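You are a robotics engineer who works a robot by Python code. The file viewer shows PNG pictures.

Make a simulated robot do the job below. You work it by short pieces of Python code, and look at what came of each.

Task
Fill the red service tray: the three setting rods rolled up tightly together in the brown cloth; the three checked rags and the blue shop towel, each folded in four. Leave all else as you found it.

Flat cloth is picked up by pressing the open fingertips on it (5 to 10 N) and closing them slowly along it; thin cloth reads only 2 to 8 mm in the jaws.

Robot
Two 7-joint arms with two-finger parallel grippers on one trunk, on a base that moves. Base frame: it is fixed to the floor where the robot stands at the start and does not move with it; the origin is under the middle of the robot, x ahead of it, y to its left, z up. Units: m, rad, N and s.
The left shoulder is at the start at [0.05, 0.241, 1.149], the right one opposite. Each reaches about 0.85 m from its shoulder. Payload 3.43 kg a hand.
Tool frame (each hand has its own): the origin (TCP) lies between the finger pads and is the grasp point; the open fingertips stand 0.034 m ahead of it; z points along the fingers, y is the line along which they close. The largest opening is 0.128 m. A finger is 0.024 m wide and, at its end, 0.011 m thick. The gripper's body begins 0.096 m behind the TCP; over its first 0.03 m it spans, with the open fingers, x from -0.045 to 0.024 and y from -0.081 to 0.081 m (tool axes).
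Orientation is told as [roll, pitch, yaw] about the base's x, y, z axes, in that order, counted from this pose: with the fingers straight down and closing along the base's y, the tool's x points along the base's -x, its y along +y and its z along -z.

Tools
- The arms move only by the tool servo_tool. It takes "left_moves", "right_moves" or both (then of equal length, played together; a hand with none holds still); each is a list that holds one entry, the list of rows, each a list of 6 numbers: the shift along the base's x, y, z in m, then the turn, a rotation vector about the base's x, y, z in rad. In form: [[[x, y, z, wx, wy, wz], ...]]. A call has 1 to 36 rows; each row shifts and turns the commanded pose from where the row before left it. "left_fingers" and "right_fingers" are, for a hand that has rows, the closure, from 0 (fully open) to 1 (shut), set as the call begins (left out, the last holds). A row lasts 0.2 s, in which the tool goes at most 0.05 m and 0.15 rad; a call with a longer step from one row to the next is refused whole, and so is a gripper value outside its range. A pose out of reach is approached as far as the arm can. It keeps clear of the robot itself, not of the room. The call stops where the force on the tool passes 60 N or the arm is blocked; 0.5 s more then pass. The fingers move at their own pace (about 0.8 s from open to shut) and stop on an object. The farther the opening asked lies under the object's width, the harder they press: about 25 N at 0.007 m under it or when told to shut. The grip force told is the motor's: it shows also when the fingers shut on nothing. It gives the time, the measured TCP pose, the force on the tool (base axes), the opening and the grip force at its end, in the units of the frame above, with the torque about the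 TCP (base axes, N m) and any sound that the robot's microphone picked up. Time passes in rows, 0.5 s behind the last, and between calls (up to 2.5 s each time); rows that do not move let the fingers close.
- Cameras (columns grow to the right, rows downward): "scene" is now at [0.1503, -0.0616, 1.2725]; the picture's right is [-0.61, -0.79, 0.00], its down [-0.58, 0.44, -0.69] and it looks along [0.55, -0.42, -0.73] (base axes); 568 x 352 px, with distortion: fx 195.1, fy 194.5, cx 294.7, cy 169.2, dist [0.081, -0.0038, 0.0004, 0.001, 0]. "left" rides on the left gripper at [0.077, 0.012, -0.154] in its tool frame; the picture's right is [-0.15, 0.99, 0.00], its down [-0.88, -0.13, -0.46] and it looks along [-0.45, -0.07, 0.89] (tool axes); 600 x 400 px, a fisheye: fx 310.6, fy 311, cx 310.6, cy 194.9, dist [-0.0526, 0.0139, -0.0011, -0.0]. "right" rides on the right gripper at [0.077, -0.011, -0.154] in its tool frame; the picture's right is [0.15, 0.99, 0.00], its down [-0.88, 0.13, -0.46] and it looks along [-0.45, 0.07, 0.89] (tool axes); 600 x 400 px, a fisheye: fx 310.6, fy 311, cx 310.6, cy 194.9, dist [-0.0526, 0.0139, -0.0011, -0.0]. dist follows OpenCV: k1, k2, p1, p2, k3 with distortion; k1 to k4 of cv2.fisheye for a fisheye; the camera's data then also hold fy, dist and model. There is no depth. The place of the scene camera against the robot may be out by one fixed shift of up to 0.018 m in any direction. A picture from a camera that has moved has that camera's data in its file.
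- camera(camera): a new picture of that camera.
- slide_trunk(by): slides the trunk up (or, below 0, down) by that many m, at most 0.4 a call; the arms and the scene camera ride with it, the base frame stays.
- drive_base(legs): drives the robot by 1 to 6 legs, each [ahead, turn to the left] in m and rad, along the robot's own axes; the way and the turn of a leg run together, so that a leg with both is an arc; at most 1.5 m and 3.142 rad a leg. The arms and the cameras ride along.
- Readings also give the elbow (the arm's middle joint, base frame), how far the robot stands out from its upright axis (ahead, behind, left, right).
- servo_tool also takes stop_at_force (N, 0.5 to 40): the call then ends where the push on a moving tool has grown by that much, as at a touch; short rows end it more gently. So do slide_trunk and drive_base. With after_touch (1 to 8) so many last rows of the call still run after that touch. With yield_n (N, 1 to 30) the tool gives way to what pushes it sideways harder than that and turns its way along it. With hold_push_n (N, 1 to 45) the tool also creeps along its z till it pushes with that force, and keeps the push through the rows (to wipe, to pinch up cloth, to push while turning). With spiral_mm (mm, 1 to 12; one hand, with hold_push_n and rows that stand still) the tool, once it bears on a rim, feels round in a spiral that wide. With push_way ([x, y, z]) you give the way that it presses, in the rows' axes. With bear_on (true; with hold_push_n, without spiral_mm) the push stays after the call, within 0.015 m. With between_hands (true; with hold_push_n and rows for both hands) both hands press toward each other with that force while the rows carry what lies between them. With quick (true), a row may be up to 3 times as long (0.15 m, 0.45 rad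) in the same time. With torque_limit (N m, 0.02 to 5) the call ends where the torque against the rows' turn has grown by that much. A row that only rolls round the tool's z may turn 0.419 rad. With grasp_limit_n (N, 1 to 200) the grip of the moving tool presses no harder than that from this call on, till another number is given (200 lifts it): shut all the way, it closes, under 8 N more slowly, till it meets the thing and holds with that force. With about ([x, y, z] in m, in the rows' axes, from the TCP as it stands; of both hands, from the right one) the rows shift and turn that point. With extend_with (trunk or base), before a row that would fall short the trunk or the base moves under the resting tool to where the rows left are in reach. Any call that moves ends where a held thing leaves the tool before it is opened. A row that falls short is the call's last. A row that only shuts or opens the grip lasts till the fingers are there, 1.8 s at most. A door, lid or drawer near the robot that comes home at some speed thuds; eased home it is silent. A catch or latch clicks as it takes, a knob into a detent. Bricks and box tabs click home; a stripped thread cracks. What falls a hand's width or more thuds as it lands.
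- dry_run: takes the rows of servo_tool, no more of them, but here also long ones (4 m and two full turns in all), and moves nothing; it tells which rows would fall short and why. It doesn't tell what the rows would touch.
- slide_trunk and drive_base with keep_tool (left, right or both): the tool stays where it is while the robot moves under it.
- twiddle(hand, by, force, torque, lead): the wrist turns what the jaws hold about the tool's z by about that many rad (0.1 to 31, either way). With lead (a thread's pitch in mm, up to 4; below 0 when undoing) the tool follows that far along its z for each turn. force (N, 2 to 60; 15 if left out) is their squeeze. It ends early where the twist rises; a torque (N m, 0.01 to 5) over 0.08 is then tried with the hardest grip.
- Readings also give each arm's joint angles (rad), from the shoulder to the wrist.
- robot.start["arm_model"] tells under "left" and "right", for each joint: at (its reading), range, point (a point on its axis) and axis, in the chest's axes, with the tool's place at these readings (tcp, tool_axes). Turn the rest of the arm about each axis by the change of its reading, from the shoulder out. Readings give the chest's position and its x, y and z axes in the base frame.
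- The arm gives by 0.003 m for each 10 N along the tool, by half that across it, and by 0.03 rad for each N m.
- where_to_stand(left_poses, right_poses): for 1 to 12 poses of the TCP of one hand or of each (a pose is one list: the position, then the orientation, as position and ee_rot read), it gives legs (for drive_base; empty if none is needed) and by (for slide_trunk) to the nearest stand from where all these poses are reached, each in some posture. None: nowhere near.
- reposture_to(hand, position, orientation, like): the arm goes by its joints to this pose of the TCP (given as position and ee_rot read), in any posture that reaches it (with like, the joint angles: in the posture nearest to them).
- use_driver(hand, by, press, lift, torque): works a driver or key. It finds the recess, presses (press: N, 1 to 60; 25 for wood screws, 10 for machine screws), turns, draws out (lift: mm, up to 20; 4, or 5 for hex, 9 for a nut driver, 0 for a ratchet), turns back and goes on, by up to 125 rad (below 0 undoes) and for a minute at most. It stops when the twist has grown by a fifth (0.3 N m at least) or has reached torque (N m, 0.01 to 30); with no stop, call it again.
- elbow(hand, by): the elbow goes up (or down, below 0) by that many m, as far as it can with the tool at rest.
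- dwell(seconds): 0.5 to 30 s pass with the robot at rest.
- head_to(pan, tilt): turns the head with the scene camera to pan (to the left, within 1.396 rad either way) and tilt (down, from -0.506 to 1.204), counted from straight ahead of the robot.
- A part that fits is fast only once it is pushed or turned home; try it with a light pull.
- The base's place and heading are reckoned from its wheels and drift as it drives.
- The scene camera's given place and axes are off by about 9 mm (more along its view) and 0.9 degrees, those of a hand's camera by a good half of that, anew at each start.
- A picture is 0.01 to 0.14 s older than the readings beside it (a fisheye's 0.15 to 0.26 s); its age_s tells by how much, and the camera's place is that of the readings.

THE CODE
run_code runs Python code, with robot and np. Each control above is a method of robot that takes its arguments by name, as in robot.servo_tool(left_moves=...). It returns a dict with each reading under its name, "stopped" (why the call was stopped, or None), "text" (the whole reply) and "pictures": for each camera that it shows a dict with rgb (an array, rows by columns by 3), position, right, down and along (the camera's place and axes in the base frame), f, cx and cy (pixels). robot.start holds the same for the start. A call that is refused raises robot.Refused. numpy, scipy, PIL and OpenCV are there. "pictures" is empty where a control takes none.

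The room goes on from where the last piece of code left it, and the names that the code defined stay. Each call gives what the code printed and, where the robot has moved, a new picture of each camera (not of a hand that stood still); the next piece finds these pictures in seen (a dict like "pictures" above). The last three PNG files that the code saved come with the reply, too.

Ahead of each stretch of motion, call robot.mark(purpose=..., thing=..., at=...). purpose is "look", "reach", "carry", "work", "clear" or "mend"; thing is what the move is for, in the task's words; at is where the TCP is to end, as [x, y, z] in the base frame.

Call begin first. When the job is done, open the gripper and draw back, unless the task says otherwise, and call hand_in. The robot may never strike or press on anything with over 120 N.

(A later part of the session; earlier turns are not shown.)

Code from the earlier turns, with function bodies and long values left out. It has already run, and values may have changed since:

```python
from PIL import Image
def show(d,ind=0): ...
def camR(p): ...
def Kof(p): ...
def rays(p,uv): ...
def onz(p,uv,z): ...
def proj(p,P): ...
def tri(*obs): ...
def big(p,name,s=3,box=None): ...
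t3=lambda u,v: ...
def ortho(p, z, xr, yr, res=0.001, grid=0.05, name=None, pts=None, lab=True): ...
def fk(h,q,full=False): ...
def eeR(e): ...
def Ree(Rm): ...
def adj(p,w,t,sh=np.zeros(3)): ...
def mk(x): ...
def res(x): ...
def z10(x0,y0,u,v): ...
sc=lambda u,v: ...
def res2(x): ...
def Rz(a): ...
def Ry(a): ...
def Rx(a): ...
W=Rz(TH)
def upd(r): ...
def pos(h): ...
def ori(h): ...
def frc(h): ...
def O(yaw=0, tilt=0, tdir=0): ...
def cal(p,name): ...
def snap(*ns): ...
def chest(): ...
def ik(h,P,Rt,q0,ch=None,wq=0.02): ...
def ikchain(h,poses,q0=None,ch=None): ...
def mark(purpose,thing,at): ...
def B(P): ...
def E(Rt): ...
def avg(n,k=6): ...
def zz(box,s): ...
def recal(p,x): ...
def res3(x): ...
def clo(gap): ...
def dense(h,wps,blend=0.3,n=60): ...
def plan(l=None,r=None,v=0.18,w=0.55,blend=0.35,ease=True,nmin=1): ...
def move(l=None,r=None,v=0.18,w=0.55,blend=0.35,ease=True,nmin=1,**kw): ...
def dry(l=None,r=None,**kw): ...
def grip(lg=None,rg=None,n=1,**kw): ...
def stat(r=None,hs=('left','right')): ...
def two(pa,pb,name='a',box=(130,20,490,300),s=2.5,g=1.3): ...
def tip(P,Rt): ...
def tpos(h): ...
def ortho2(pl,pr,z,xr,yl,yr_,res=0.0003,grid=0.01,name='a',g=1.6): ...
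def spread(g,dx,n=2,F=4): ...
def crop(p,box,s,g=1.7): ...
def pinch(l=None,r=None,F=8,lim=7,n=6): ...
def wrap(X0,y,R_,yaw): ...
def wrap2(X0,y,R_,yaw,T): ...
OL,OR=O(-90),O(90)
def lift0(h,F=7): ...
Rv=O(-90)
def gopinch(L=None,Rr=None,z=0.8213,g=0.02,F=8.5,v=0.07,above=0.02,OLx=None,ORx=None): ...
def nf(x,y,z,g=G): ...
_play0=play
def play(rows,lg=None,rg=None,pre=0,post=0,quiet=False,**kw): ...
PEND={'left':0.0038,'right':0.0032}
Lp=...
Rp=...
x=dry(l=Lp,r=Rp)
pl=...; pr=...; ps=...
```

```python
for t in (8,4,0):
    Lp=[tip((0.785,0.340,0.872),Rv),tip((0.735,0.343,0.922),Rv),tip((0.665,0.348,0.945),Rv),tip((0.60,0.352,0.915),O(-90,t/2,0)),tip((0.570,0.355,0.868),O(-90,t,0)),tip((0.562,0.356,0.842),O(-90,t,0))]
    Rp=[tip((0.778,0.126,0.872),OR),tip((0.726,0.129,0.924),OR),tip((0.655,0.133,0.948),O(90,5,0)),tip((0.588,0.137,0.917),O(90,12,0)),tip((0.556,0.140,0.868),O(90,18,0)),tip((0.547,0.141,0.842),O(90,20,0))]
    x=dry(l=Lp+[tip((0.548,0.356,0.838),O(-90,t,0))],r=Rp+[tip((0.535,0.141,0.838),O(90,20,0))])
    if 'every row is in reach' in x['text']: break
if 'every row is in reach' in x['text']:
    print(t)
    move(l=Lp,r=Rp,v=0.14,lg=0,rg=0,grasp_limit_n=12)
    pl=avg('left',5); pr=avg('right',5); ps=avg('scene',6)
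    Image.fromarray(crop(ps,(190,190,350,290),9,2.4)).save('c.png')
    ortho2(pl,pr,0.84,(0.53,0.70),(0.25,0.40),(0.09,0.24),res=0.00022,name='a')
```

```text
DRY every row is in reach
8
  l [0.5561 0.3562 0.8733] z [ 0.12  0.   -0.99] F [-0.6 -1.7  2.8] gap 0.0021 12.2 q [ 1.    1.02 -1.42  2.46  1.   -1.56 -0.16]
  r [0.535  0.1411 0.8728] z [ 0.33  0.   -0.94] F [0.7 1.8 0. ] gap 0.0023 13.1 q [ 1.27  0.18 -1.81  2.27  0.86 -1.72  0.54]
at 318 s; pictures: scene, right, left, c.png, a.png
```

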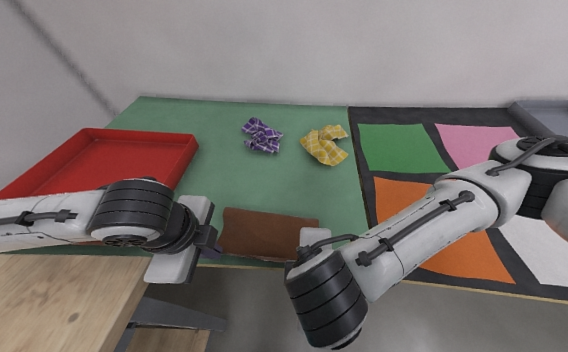

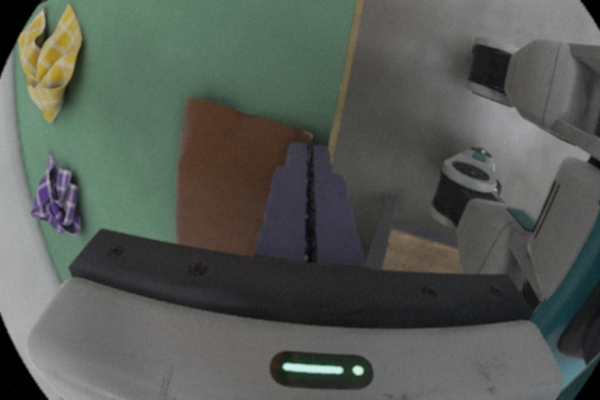

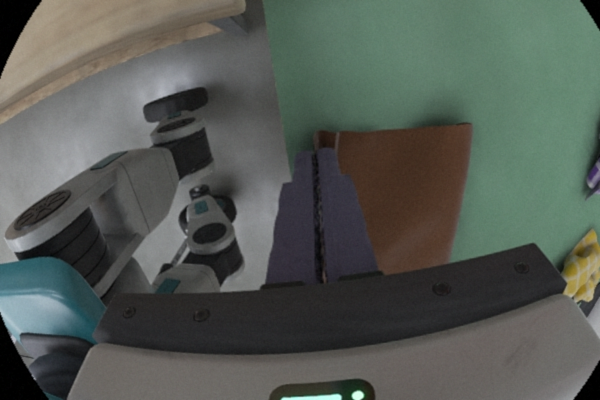

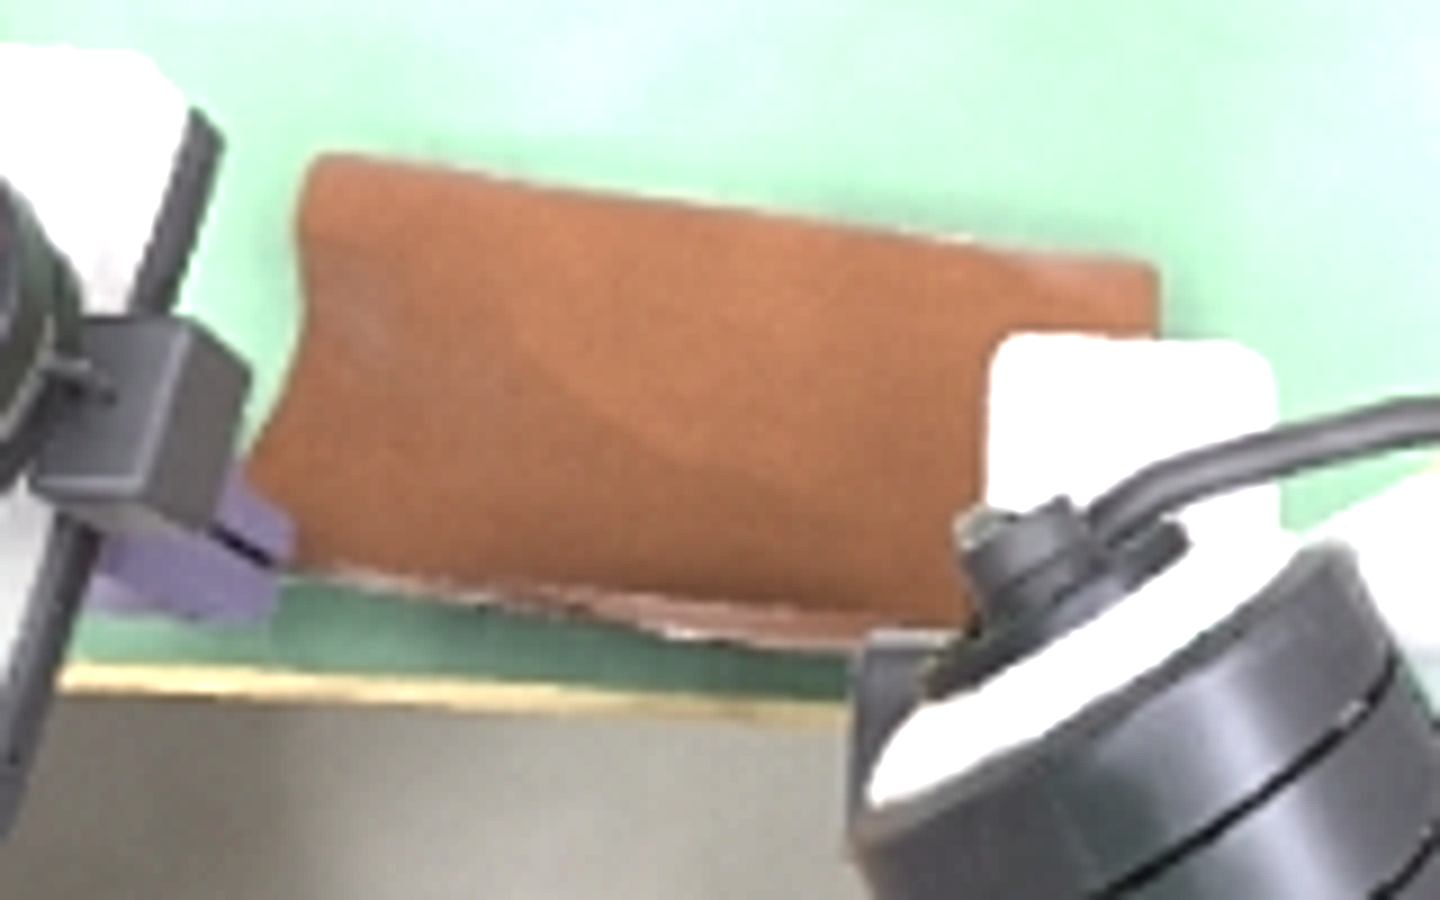

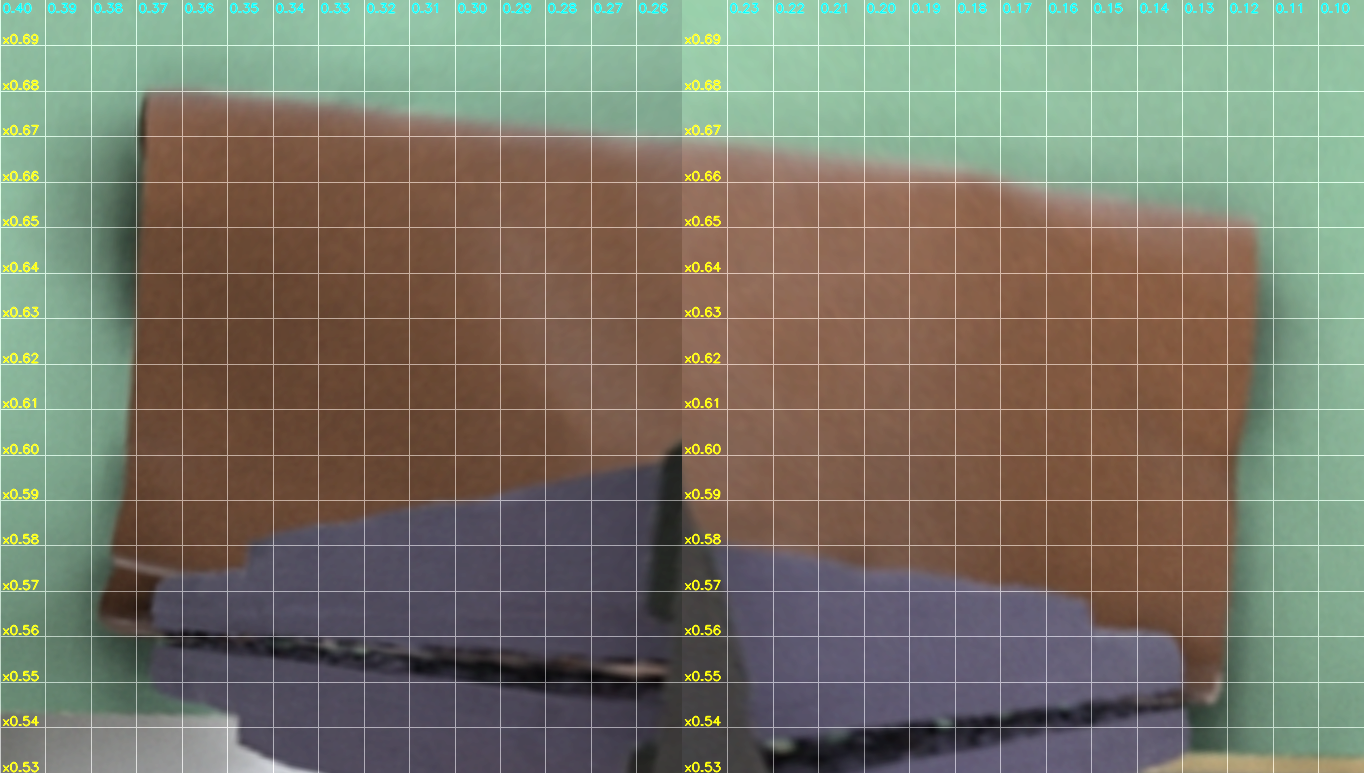

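```python
Lp=[tip((0.538,0.357,0.834),O(-90,0,0))]; Rp=[tip((0.538,0.140,0.834),O(90,17,0))]
x=dry(l=Lp,r=Rp)
if 'every row is in reach' in x['text']:
    move(l=Lp,r=Rp,v=0.035,w=0.25)
    pl=avg('left',5); pr=avg('right',5); ps=avg('scene',6)
    Image.fromarray(crop(ps,(190,190,350,290),9,2.4)).save('c.png')
    ortho2(pl,pr,0.84,(0.52,0.69),(0.25,0.40),(0.09,0.24),res=0.00022,name='a')
```

```text
DRY every row is in reach
  l [0.5379 0.3572 0.8684] z [ 0. -0. -1.] F [ 1.2 -3.6  2.8] gap 0.0021 12.3 q [ 1.    1.02 -1.41  2.42  1.12 -1.57 -0.19]
  r [0.5284 0.1397 0.8663] z [ 0.3  -0.   -0.96] F [0.7 3.3 1.4] gap 0.0023 13.0 q [ 1.25  0.18 -1.81  2.26  0.88 -1.7   0.52]
at 319 s; pictures: scene, right, left, c.png, a.png
```

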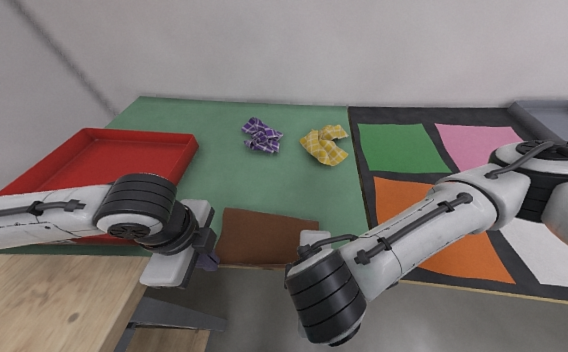

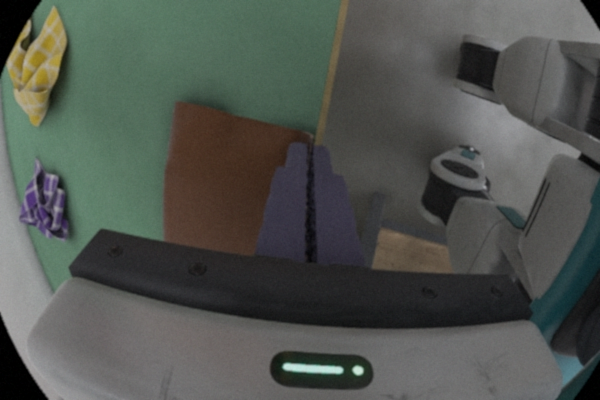

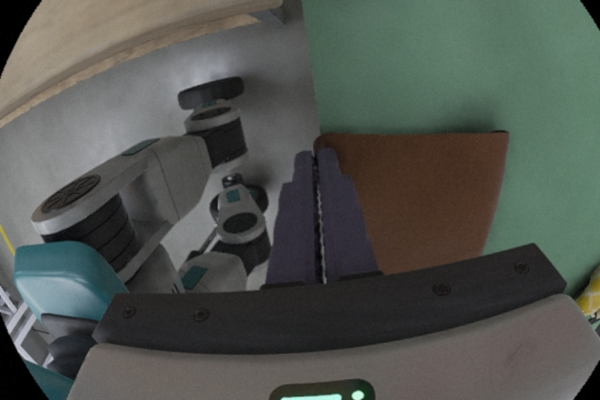

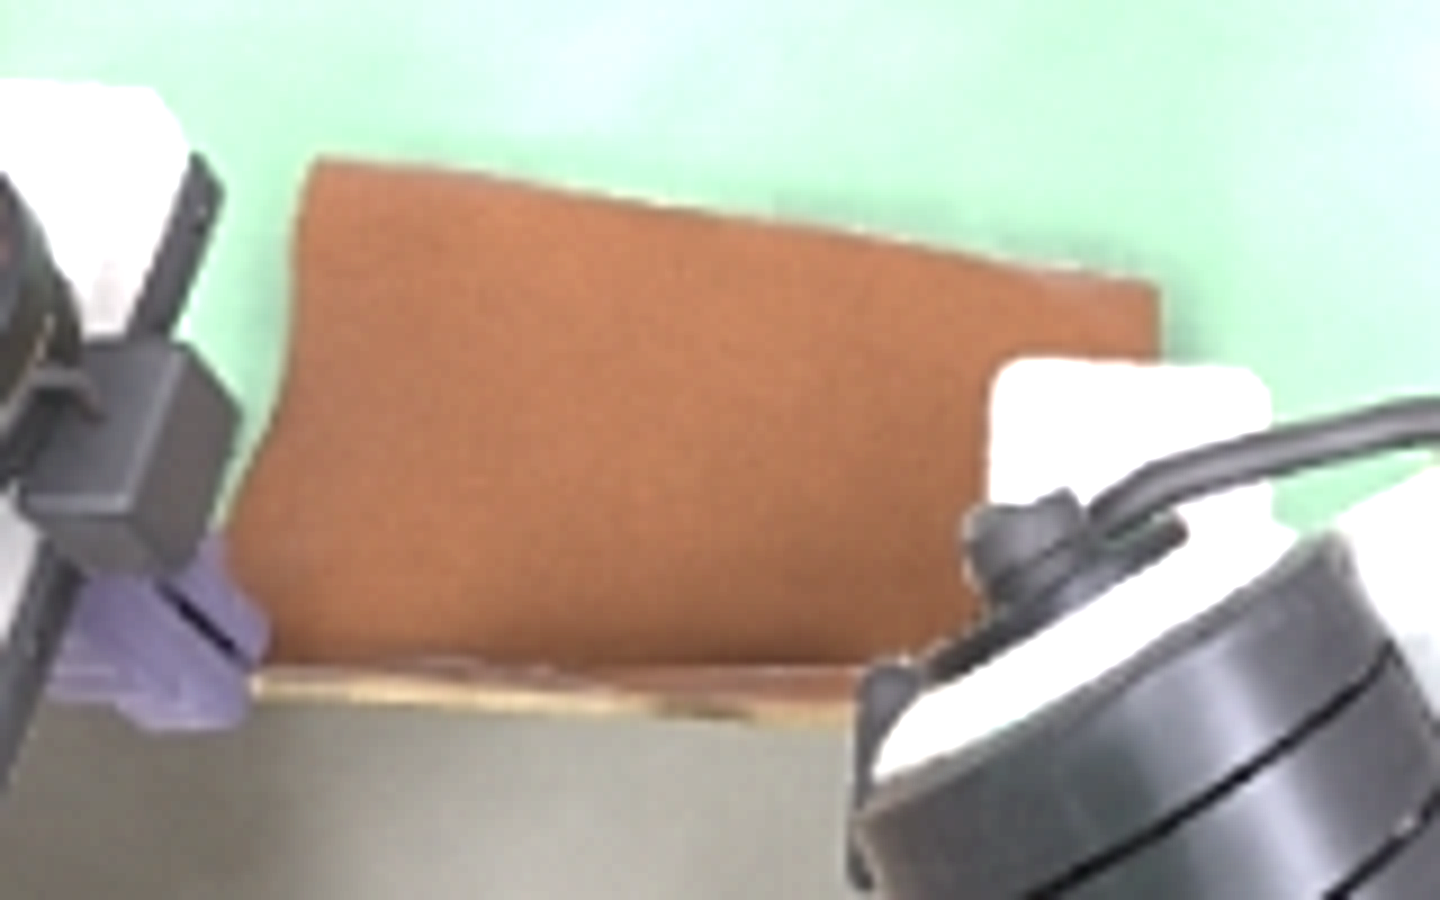

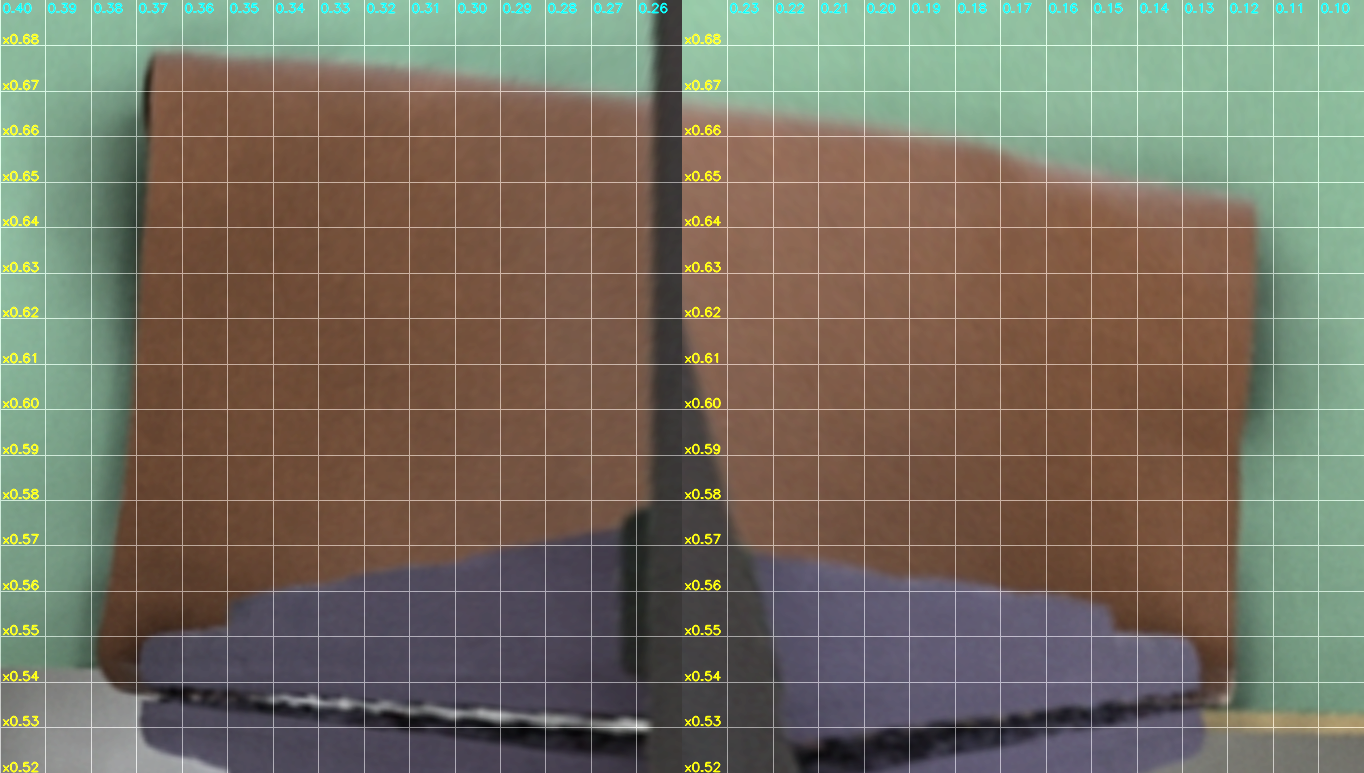

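```python
grip(lg=0.018,rg=0.018,quiet=True)
mark('reach','bundle of rods in the brown cloth',(0.645,0.243,0.905))
Ry=O(-94)
move(l=[tip((0.538,0.357,0.872),Rv),tip((0.60,0.29,0.885),Ry),tip((0.644,0.243,0.875),Ry)],
     r=[tip((0.536,0.138,0.872),O(90,15,0)),tip((0.60,0.07,0.895),O(90,6,0)),tip((0.68,0.04,0.90),OR)],v=0.16,blend=0.35,quiet=True)
grip(lg=0.056,quiet=True)
pl=avg('left',5); pr=avg('right',5); ps=avg('scene',6)
Image.fromarray(crop(ps,(190,190,350,290),9,2.4)).save('c.png')
im=ortho(pl,0.843,(0.55,0.70),(0.14,0.39),res=0.00022,grid=0.01); Image.fromarray(np.clip(im*2.0,0,255).astype(np.uint8)).save('b.png')
```

```text
at 323 s; pictures: scene, right, left, c.png, b.png
```

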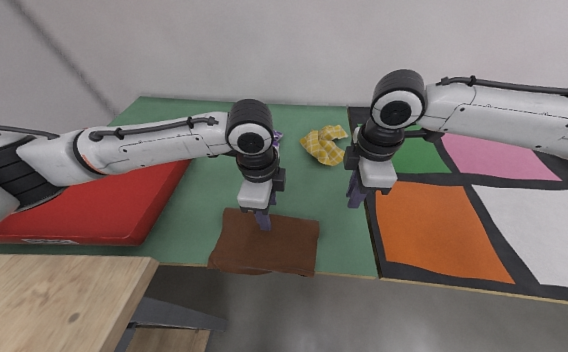

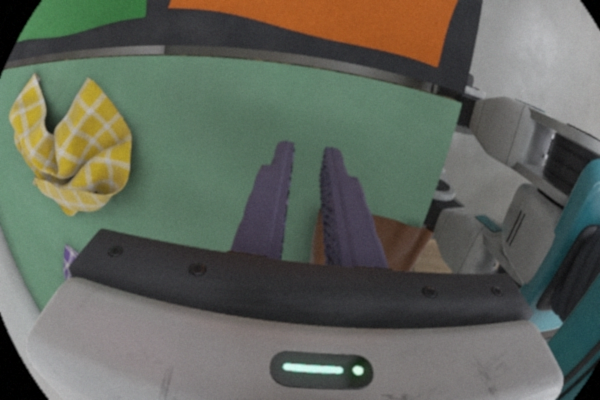

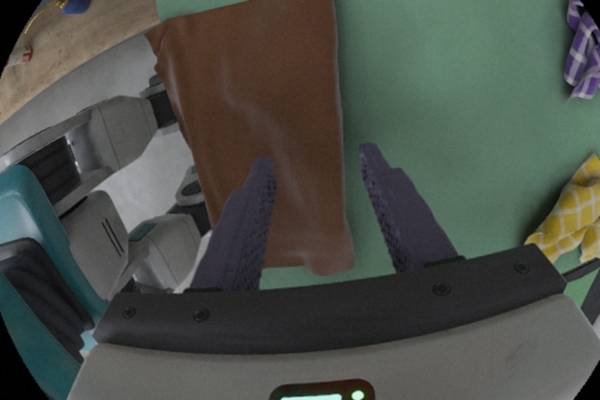

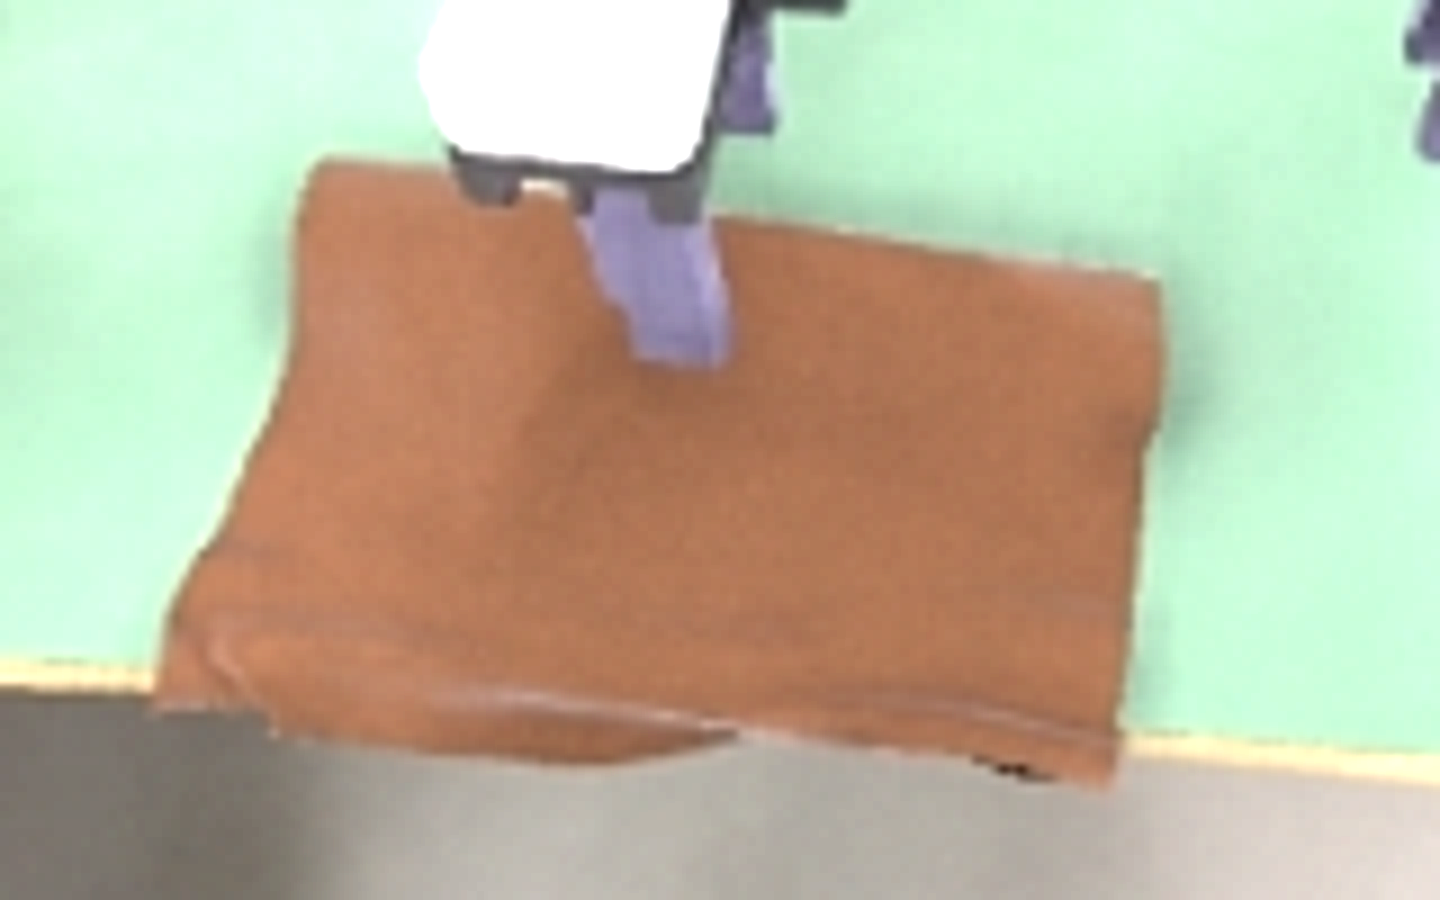

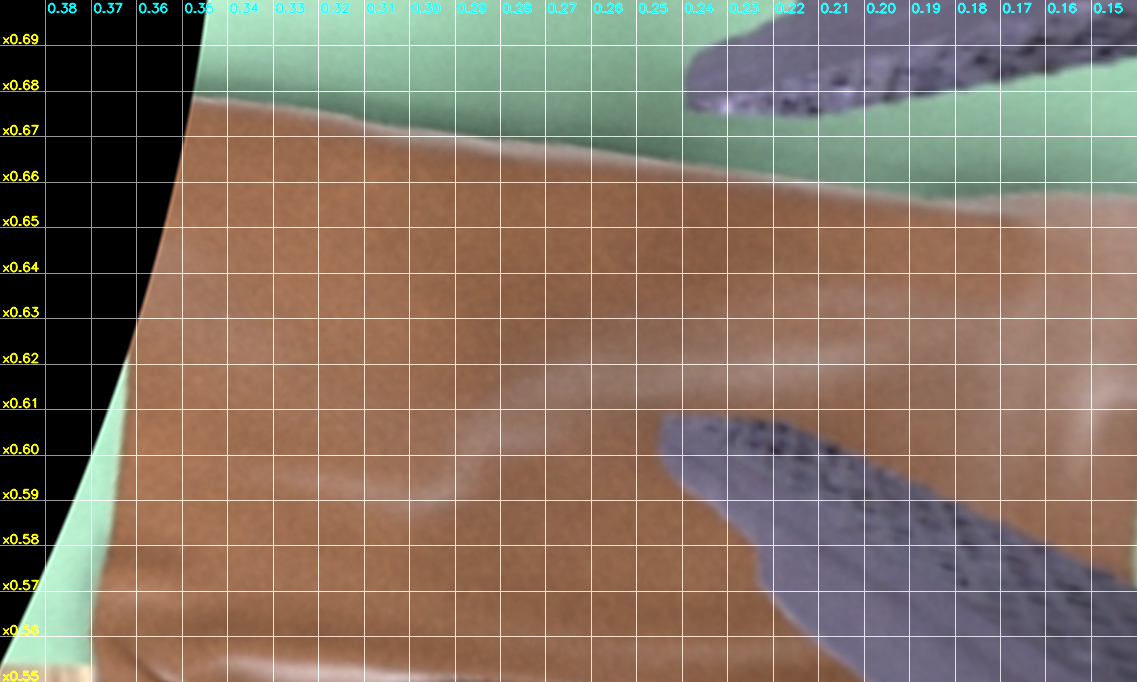

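```python
Ry=O(-96.5)
move(l=[tip((0.644,0.243,0.853),Ry),tip((0.650,0.243,0.8243),Ry)],v=0.05,lg=0.050,blend=0.25)
if frc('left')[2]<9:
    grip(lg=0.0,grasp_limit_n=7,n=3)
    grip(lg=0.0,grasp_limit_n=200,n=2)
pl=avg('left',5); ps=avg('scene',6)
Image.fromarray(crop(ps,(190,190,350,290),9,2.4)).save('c.png')
im=ortho(pl,0.843,(0.55,0.70),(0.14,0.39),res=0.00022,grid=0.01); Image.fromarray(np.clip(im*2.0,0,255).astype(np.uint8)).save('b.png')
```

```text
l [0.6493 0.2429 0.8591] z [ 0.  0. -1.] F [ 2.  -0.1  2.4] gap 0.049 0.3 q [ 1.13  0.52 -1.43  1.89  1.18 -1.61 -0.35]
  l [0.65   0.2431 0.8593] z [-0. -0. -1.] F [0.8 0.4 1.5] gap 0.0317 5.2 q [ 1.13  0.52 -1.43  1.89  1.18 -1.6  -0.35]
  l [0.6498 0.243  0.8592] z [-0. -0. -1.] F [-0.4  0.2  2.7] gap 0.0304 24.8 q [ 1.13  0.52 -1.43  1.88  1.18 -1.61 -0.35]
at 329 s; pictures: scene, left, c.png, b.png
```

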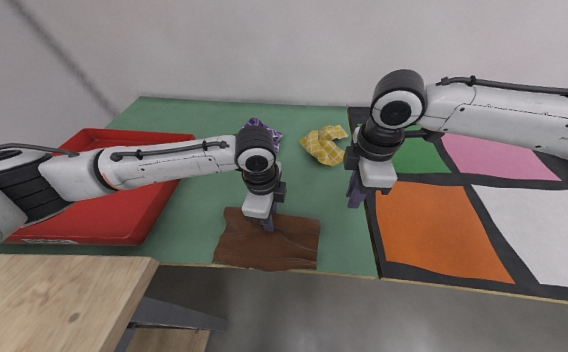

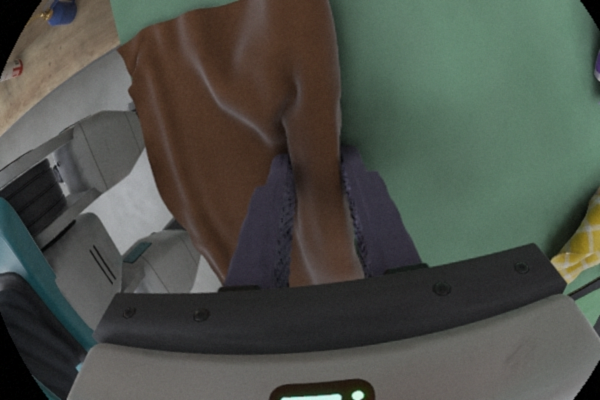

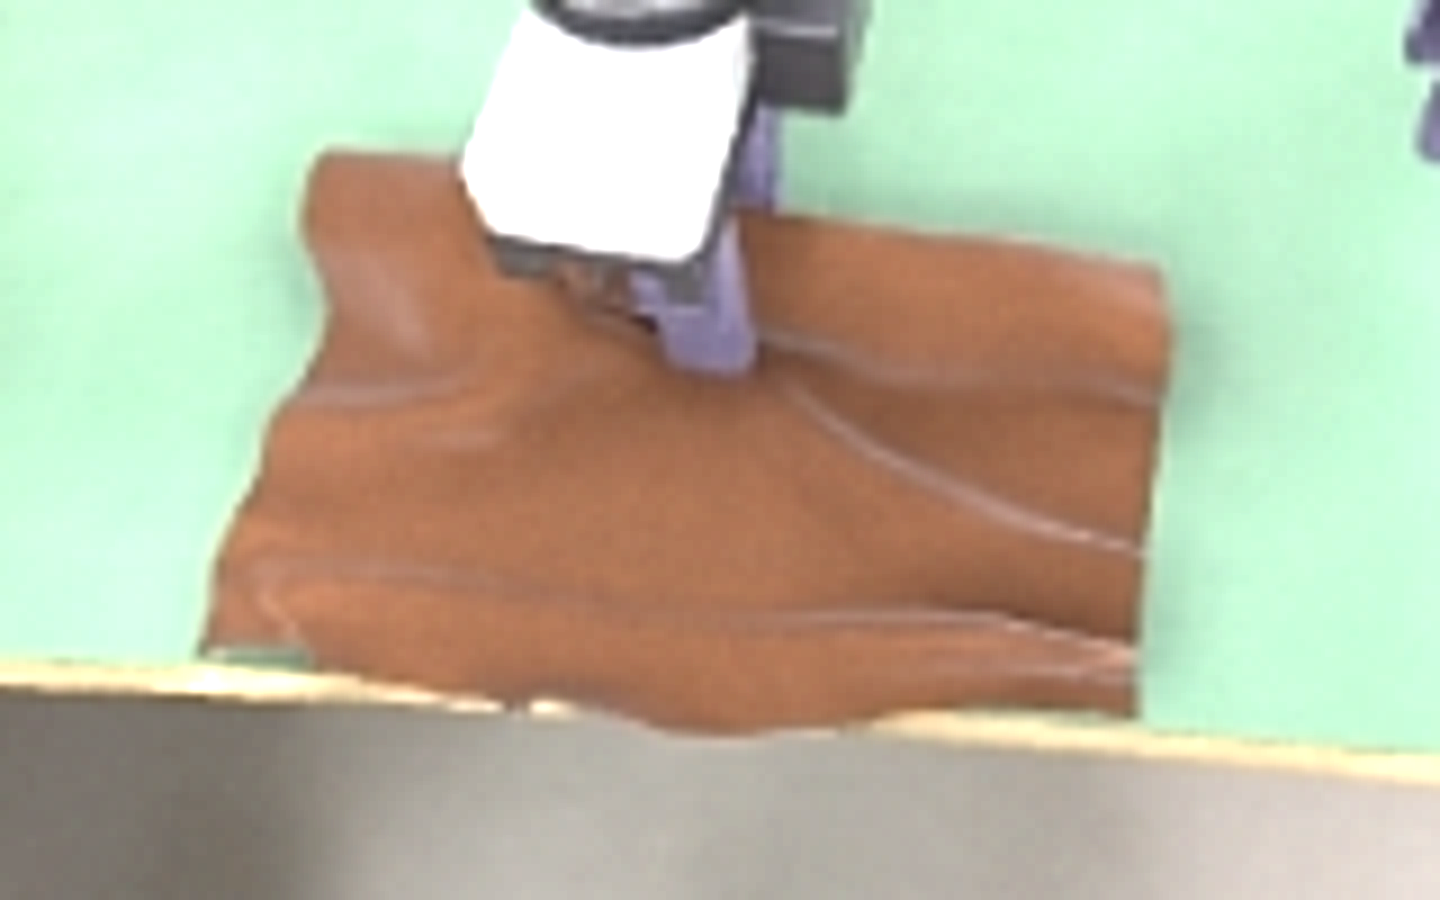

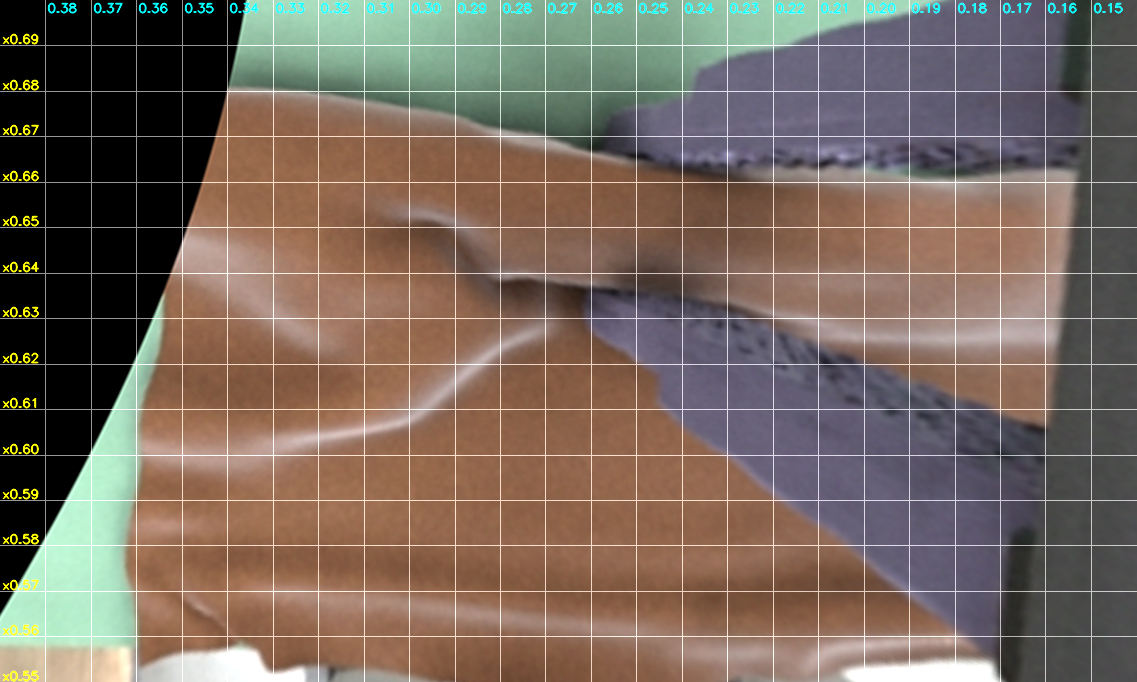

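```python
mark('work','brown cloth round the rods',(0.652,0.235,0.8605))
path=[tip((0.655,0.243,0.89),Ry),tip((0.71,0.238,0.945),O(-93)),tip((0.805,0.235,0.942),Rv),tip((0.80,0.235,0.922),Rv),tip((0.735,0.235,0.892),Rv),tip((0.692,0.235,0.860),Rv),tip((0.669,0.235,0.839),Rv),tip((0.657,0.235,0.830),Rv),tip((0.652,0.235,0.8275),Rv)]
rows=plan(l=path,v=0.15,blend=0.3)['left']
rows=np.vstack([rows[:1]*0.35,rows[:1]*0.65,rows[1:]]); print(len(rows))
r=play({'left':rows})
pl=avg('left',5); ps=avg('scene',6); pr=avg('right',4)
Image.fromarray(crop(ps,(200,160,350,260),9,2.4)).save('c.png')
im=ortho(pl,0.835,(0.59,0.77),(0.13,0.39),res=0.00022,grid=0.01); Image.fromarray(np.clip(im*2.0,0,255).astype(np.uint8)).save('b.png')
```

```text
18
  l [0.6539 0.2347 0.8657] z [ 0.02 -0.01 -1.  ] F [4.7 0.4 5.9] gap 0.0281 24.1 q [ 1.13  0.5  -1.42  1.88  1.17 -1.62 -0.22]
at 334 s; pictures: scene, left, c.png, b.png
```

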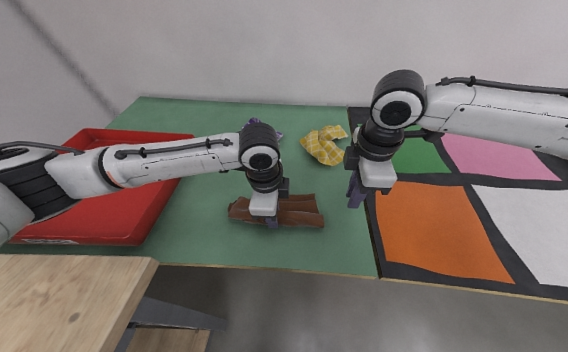

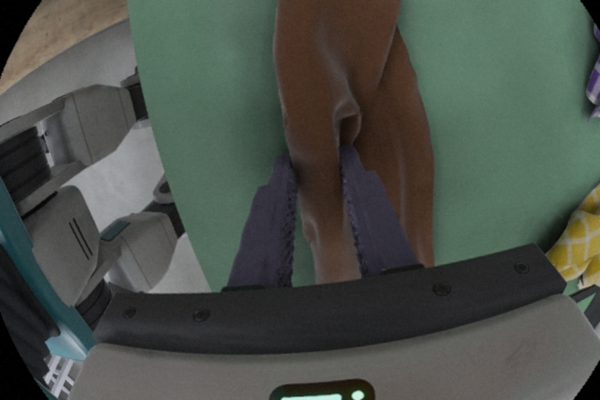

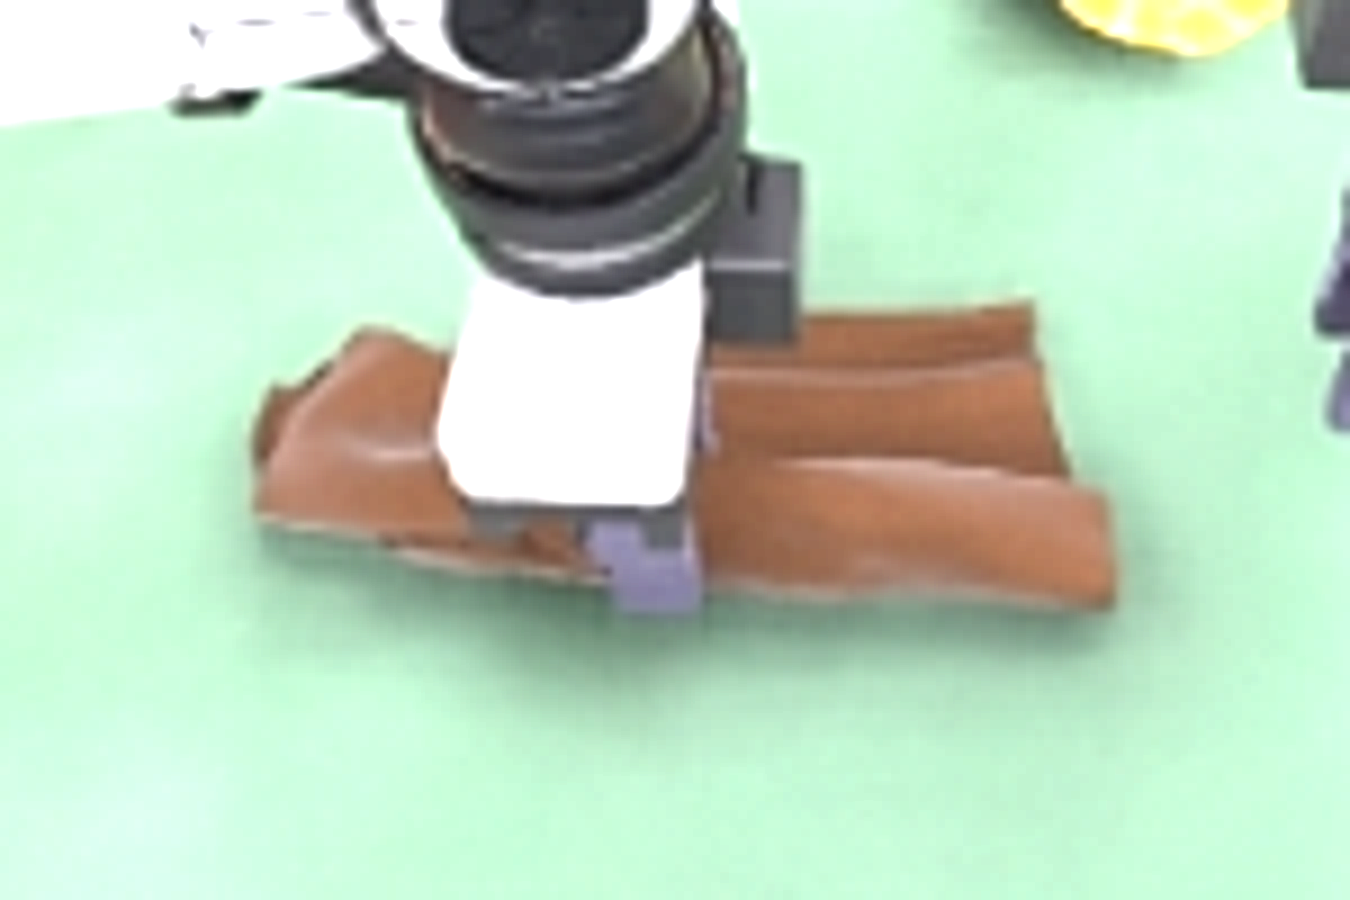

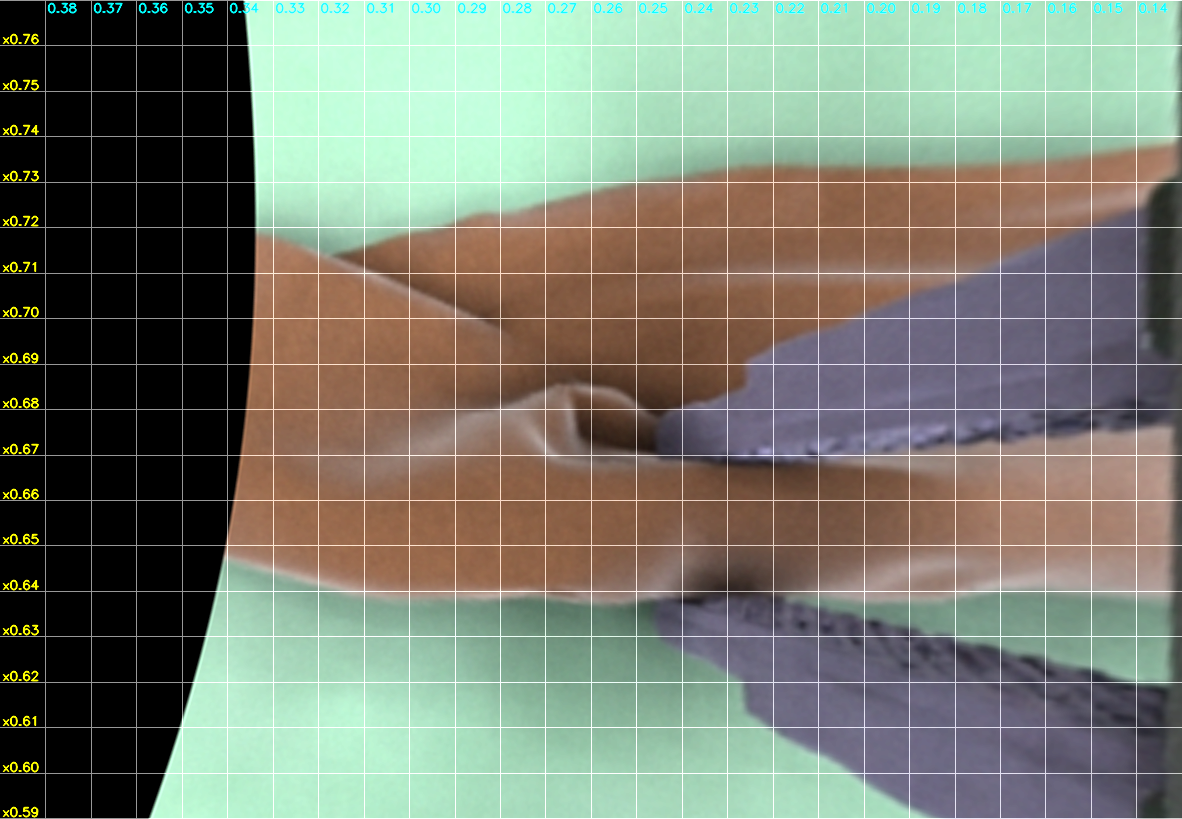

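```python
pl=avg('left',6); ps=avg('scene',8); pr=avg('right',6)
Image.fromarray(crop(pl,(240,0,460,200),5.5,2.2)).save('a.png')
Image.fromarray(crop(ps,(220,188,280,232),22,2.4)).save('c.png')
Image.fromarray(crop(pr,(200,170,440,290),6,2.4)).save('b.png')
```

```text
at 339 s; pictures: a.png, c.png, b.png
```

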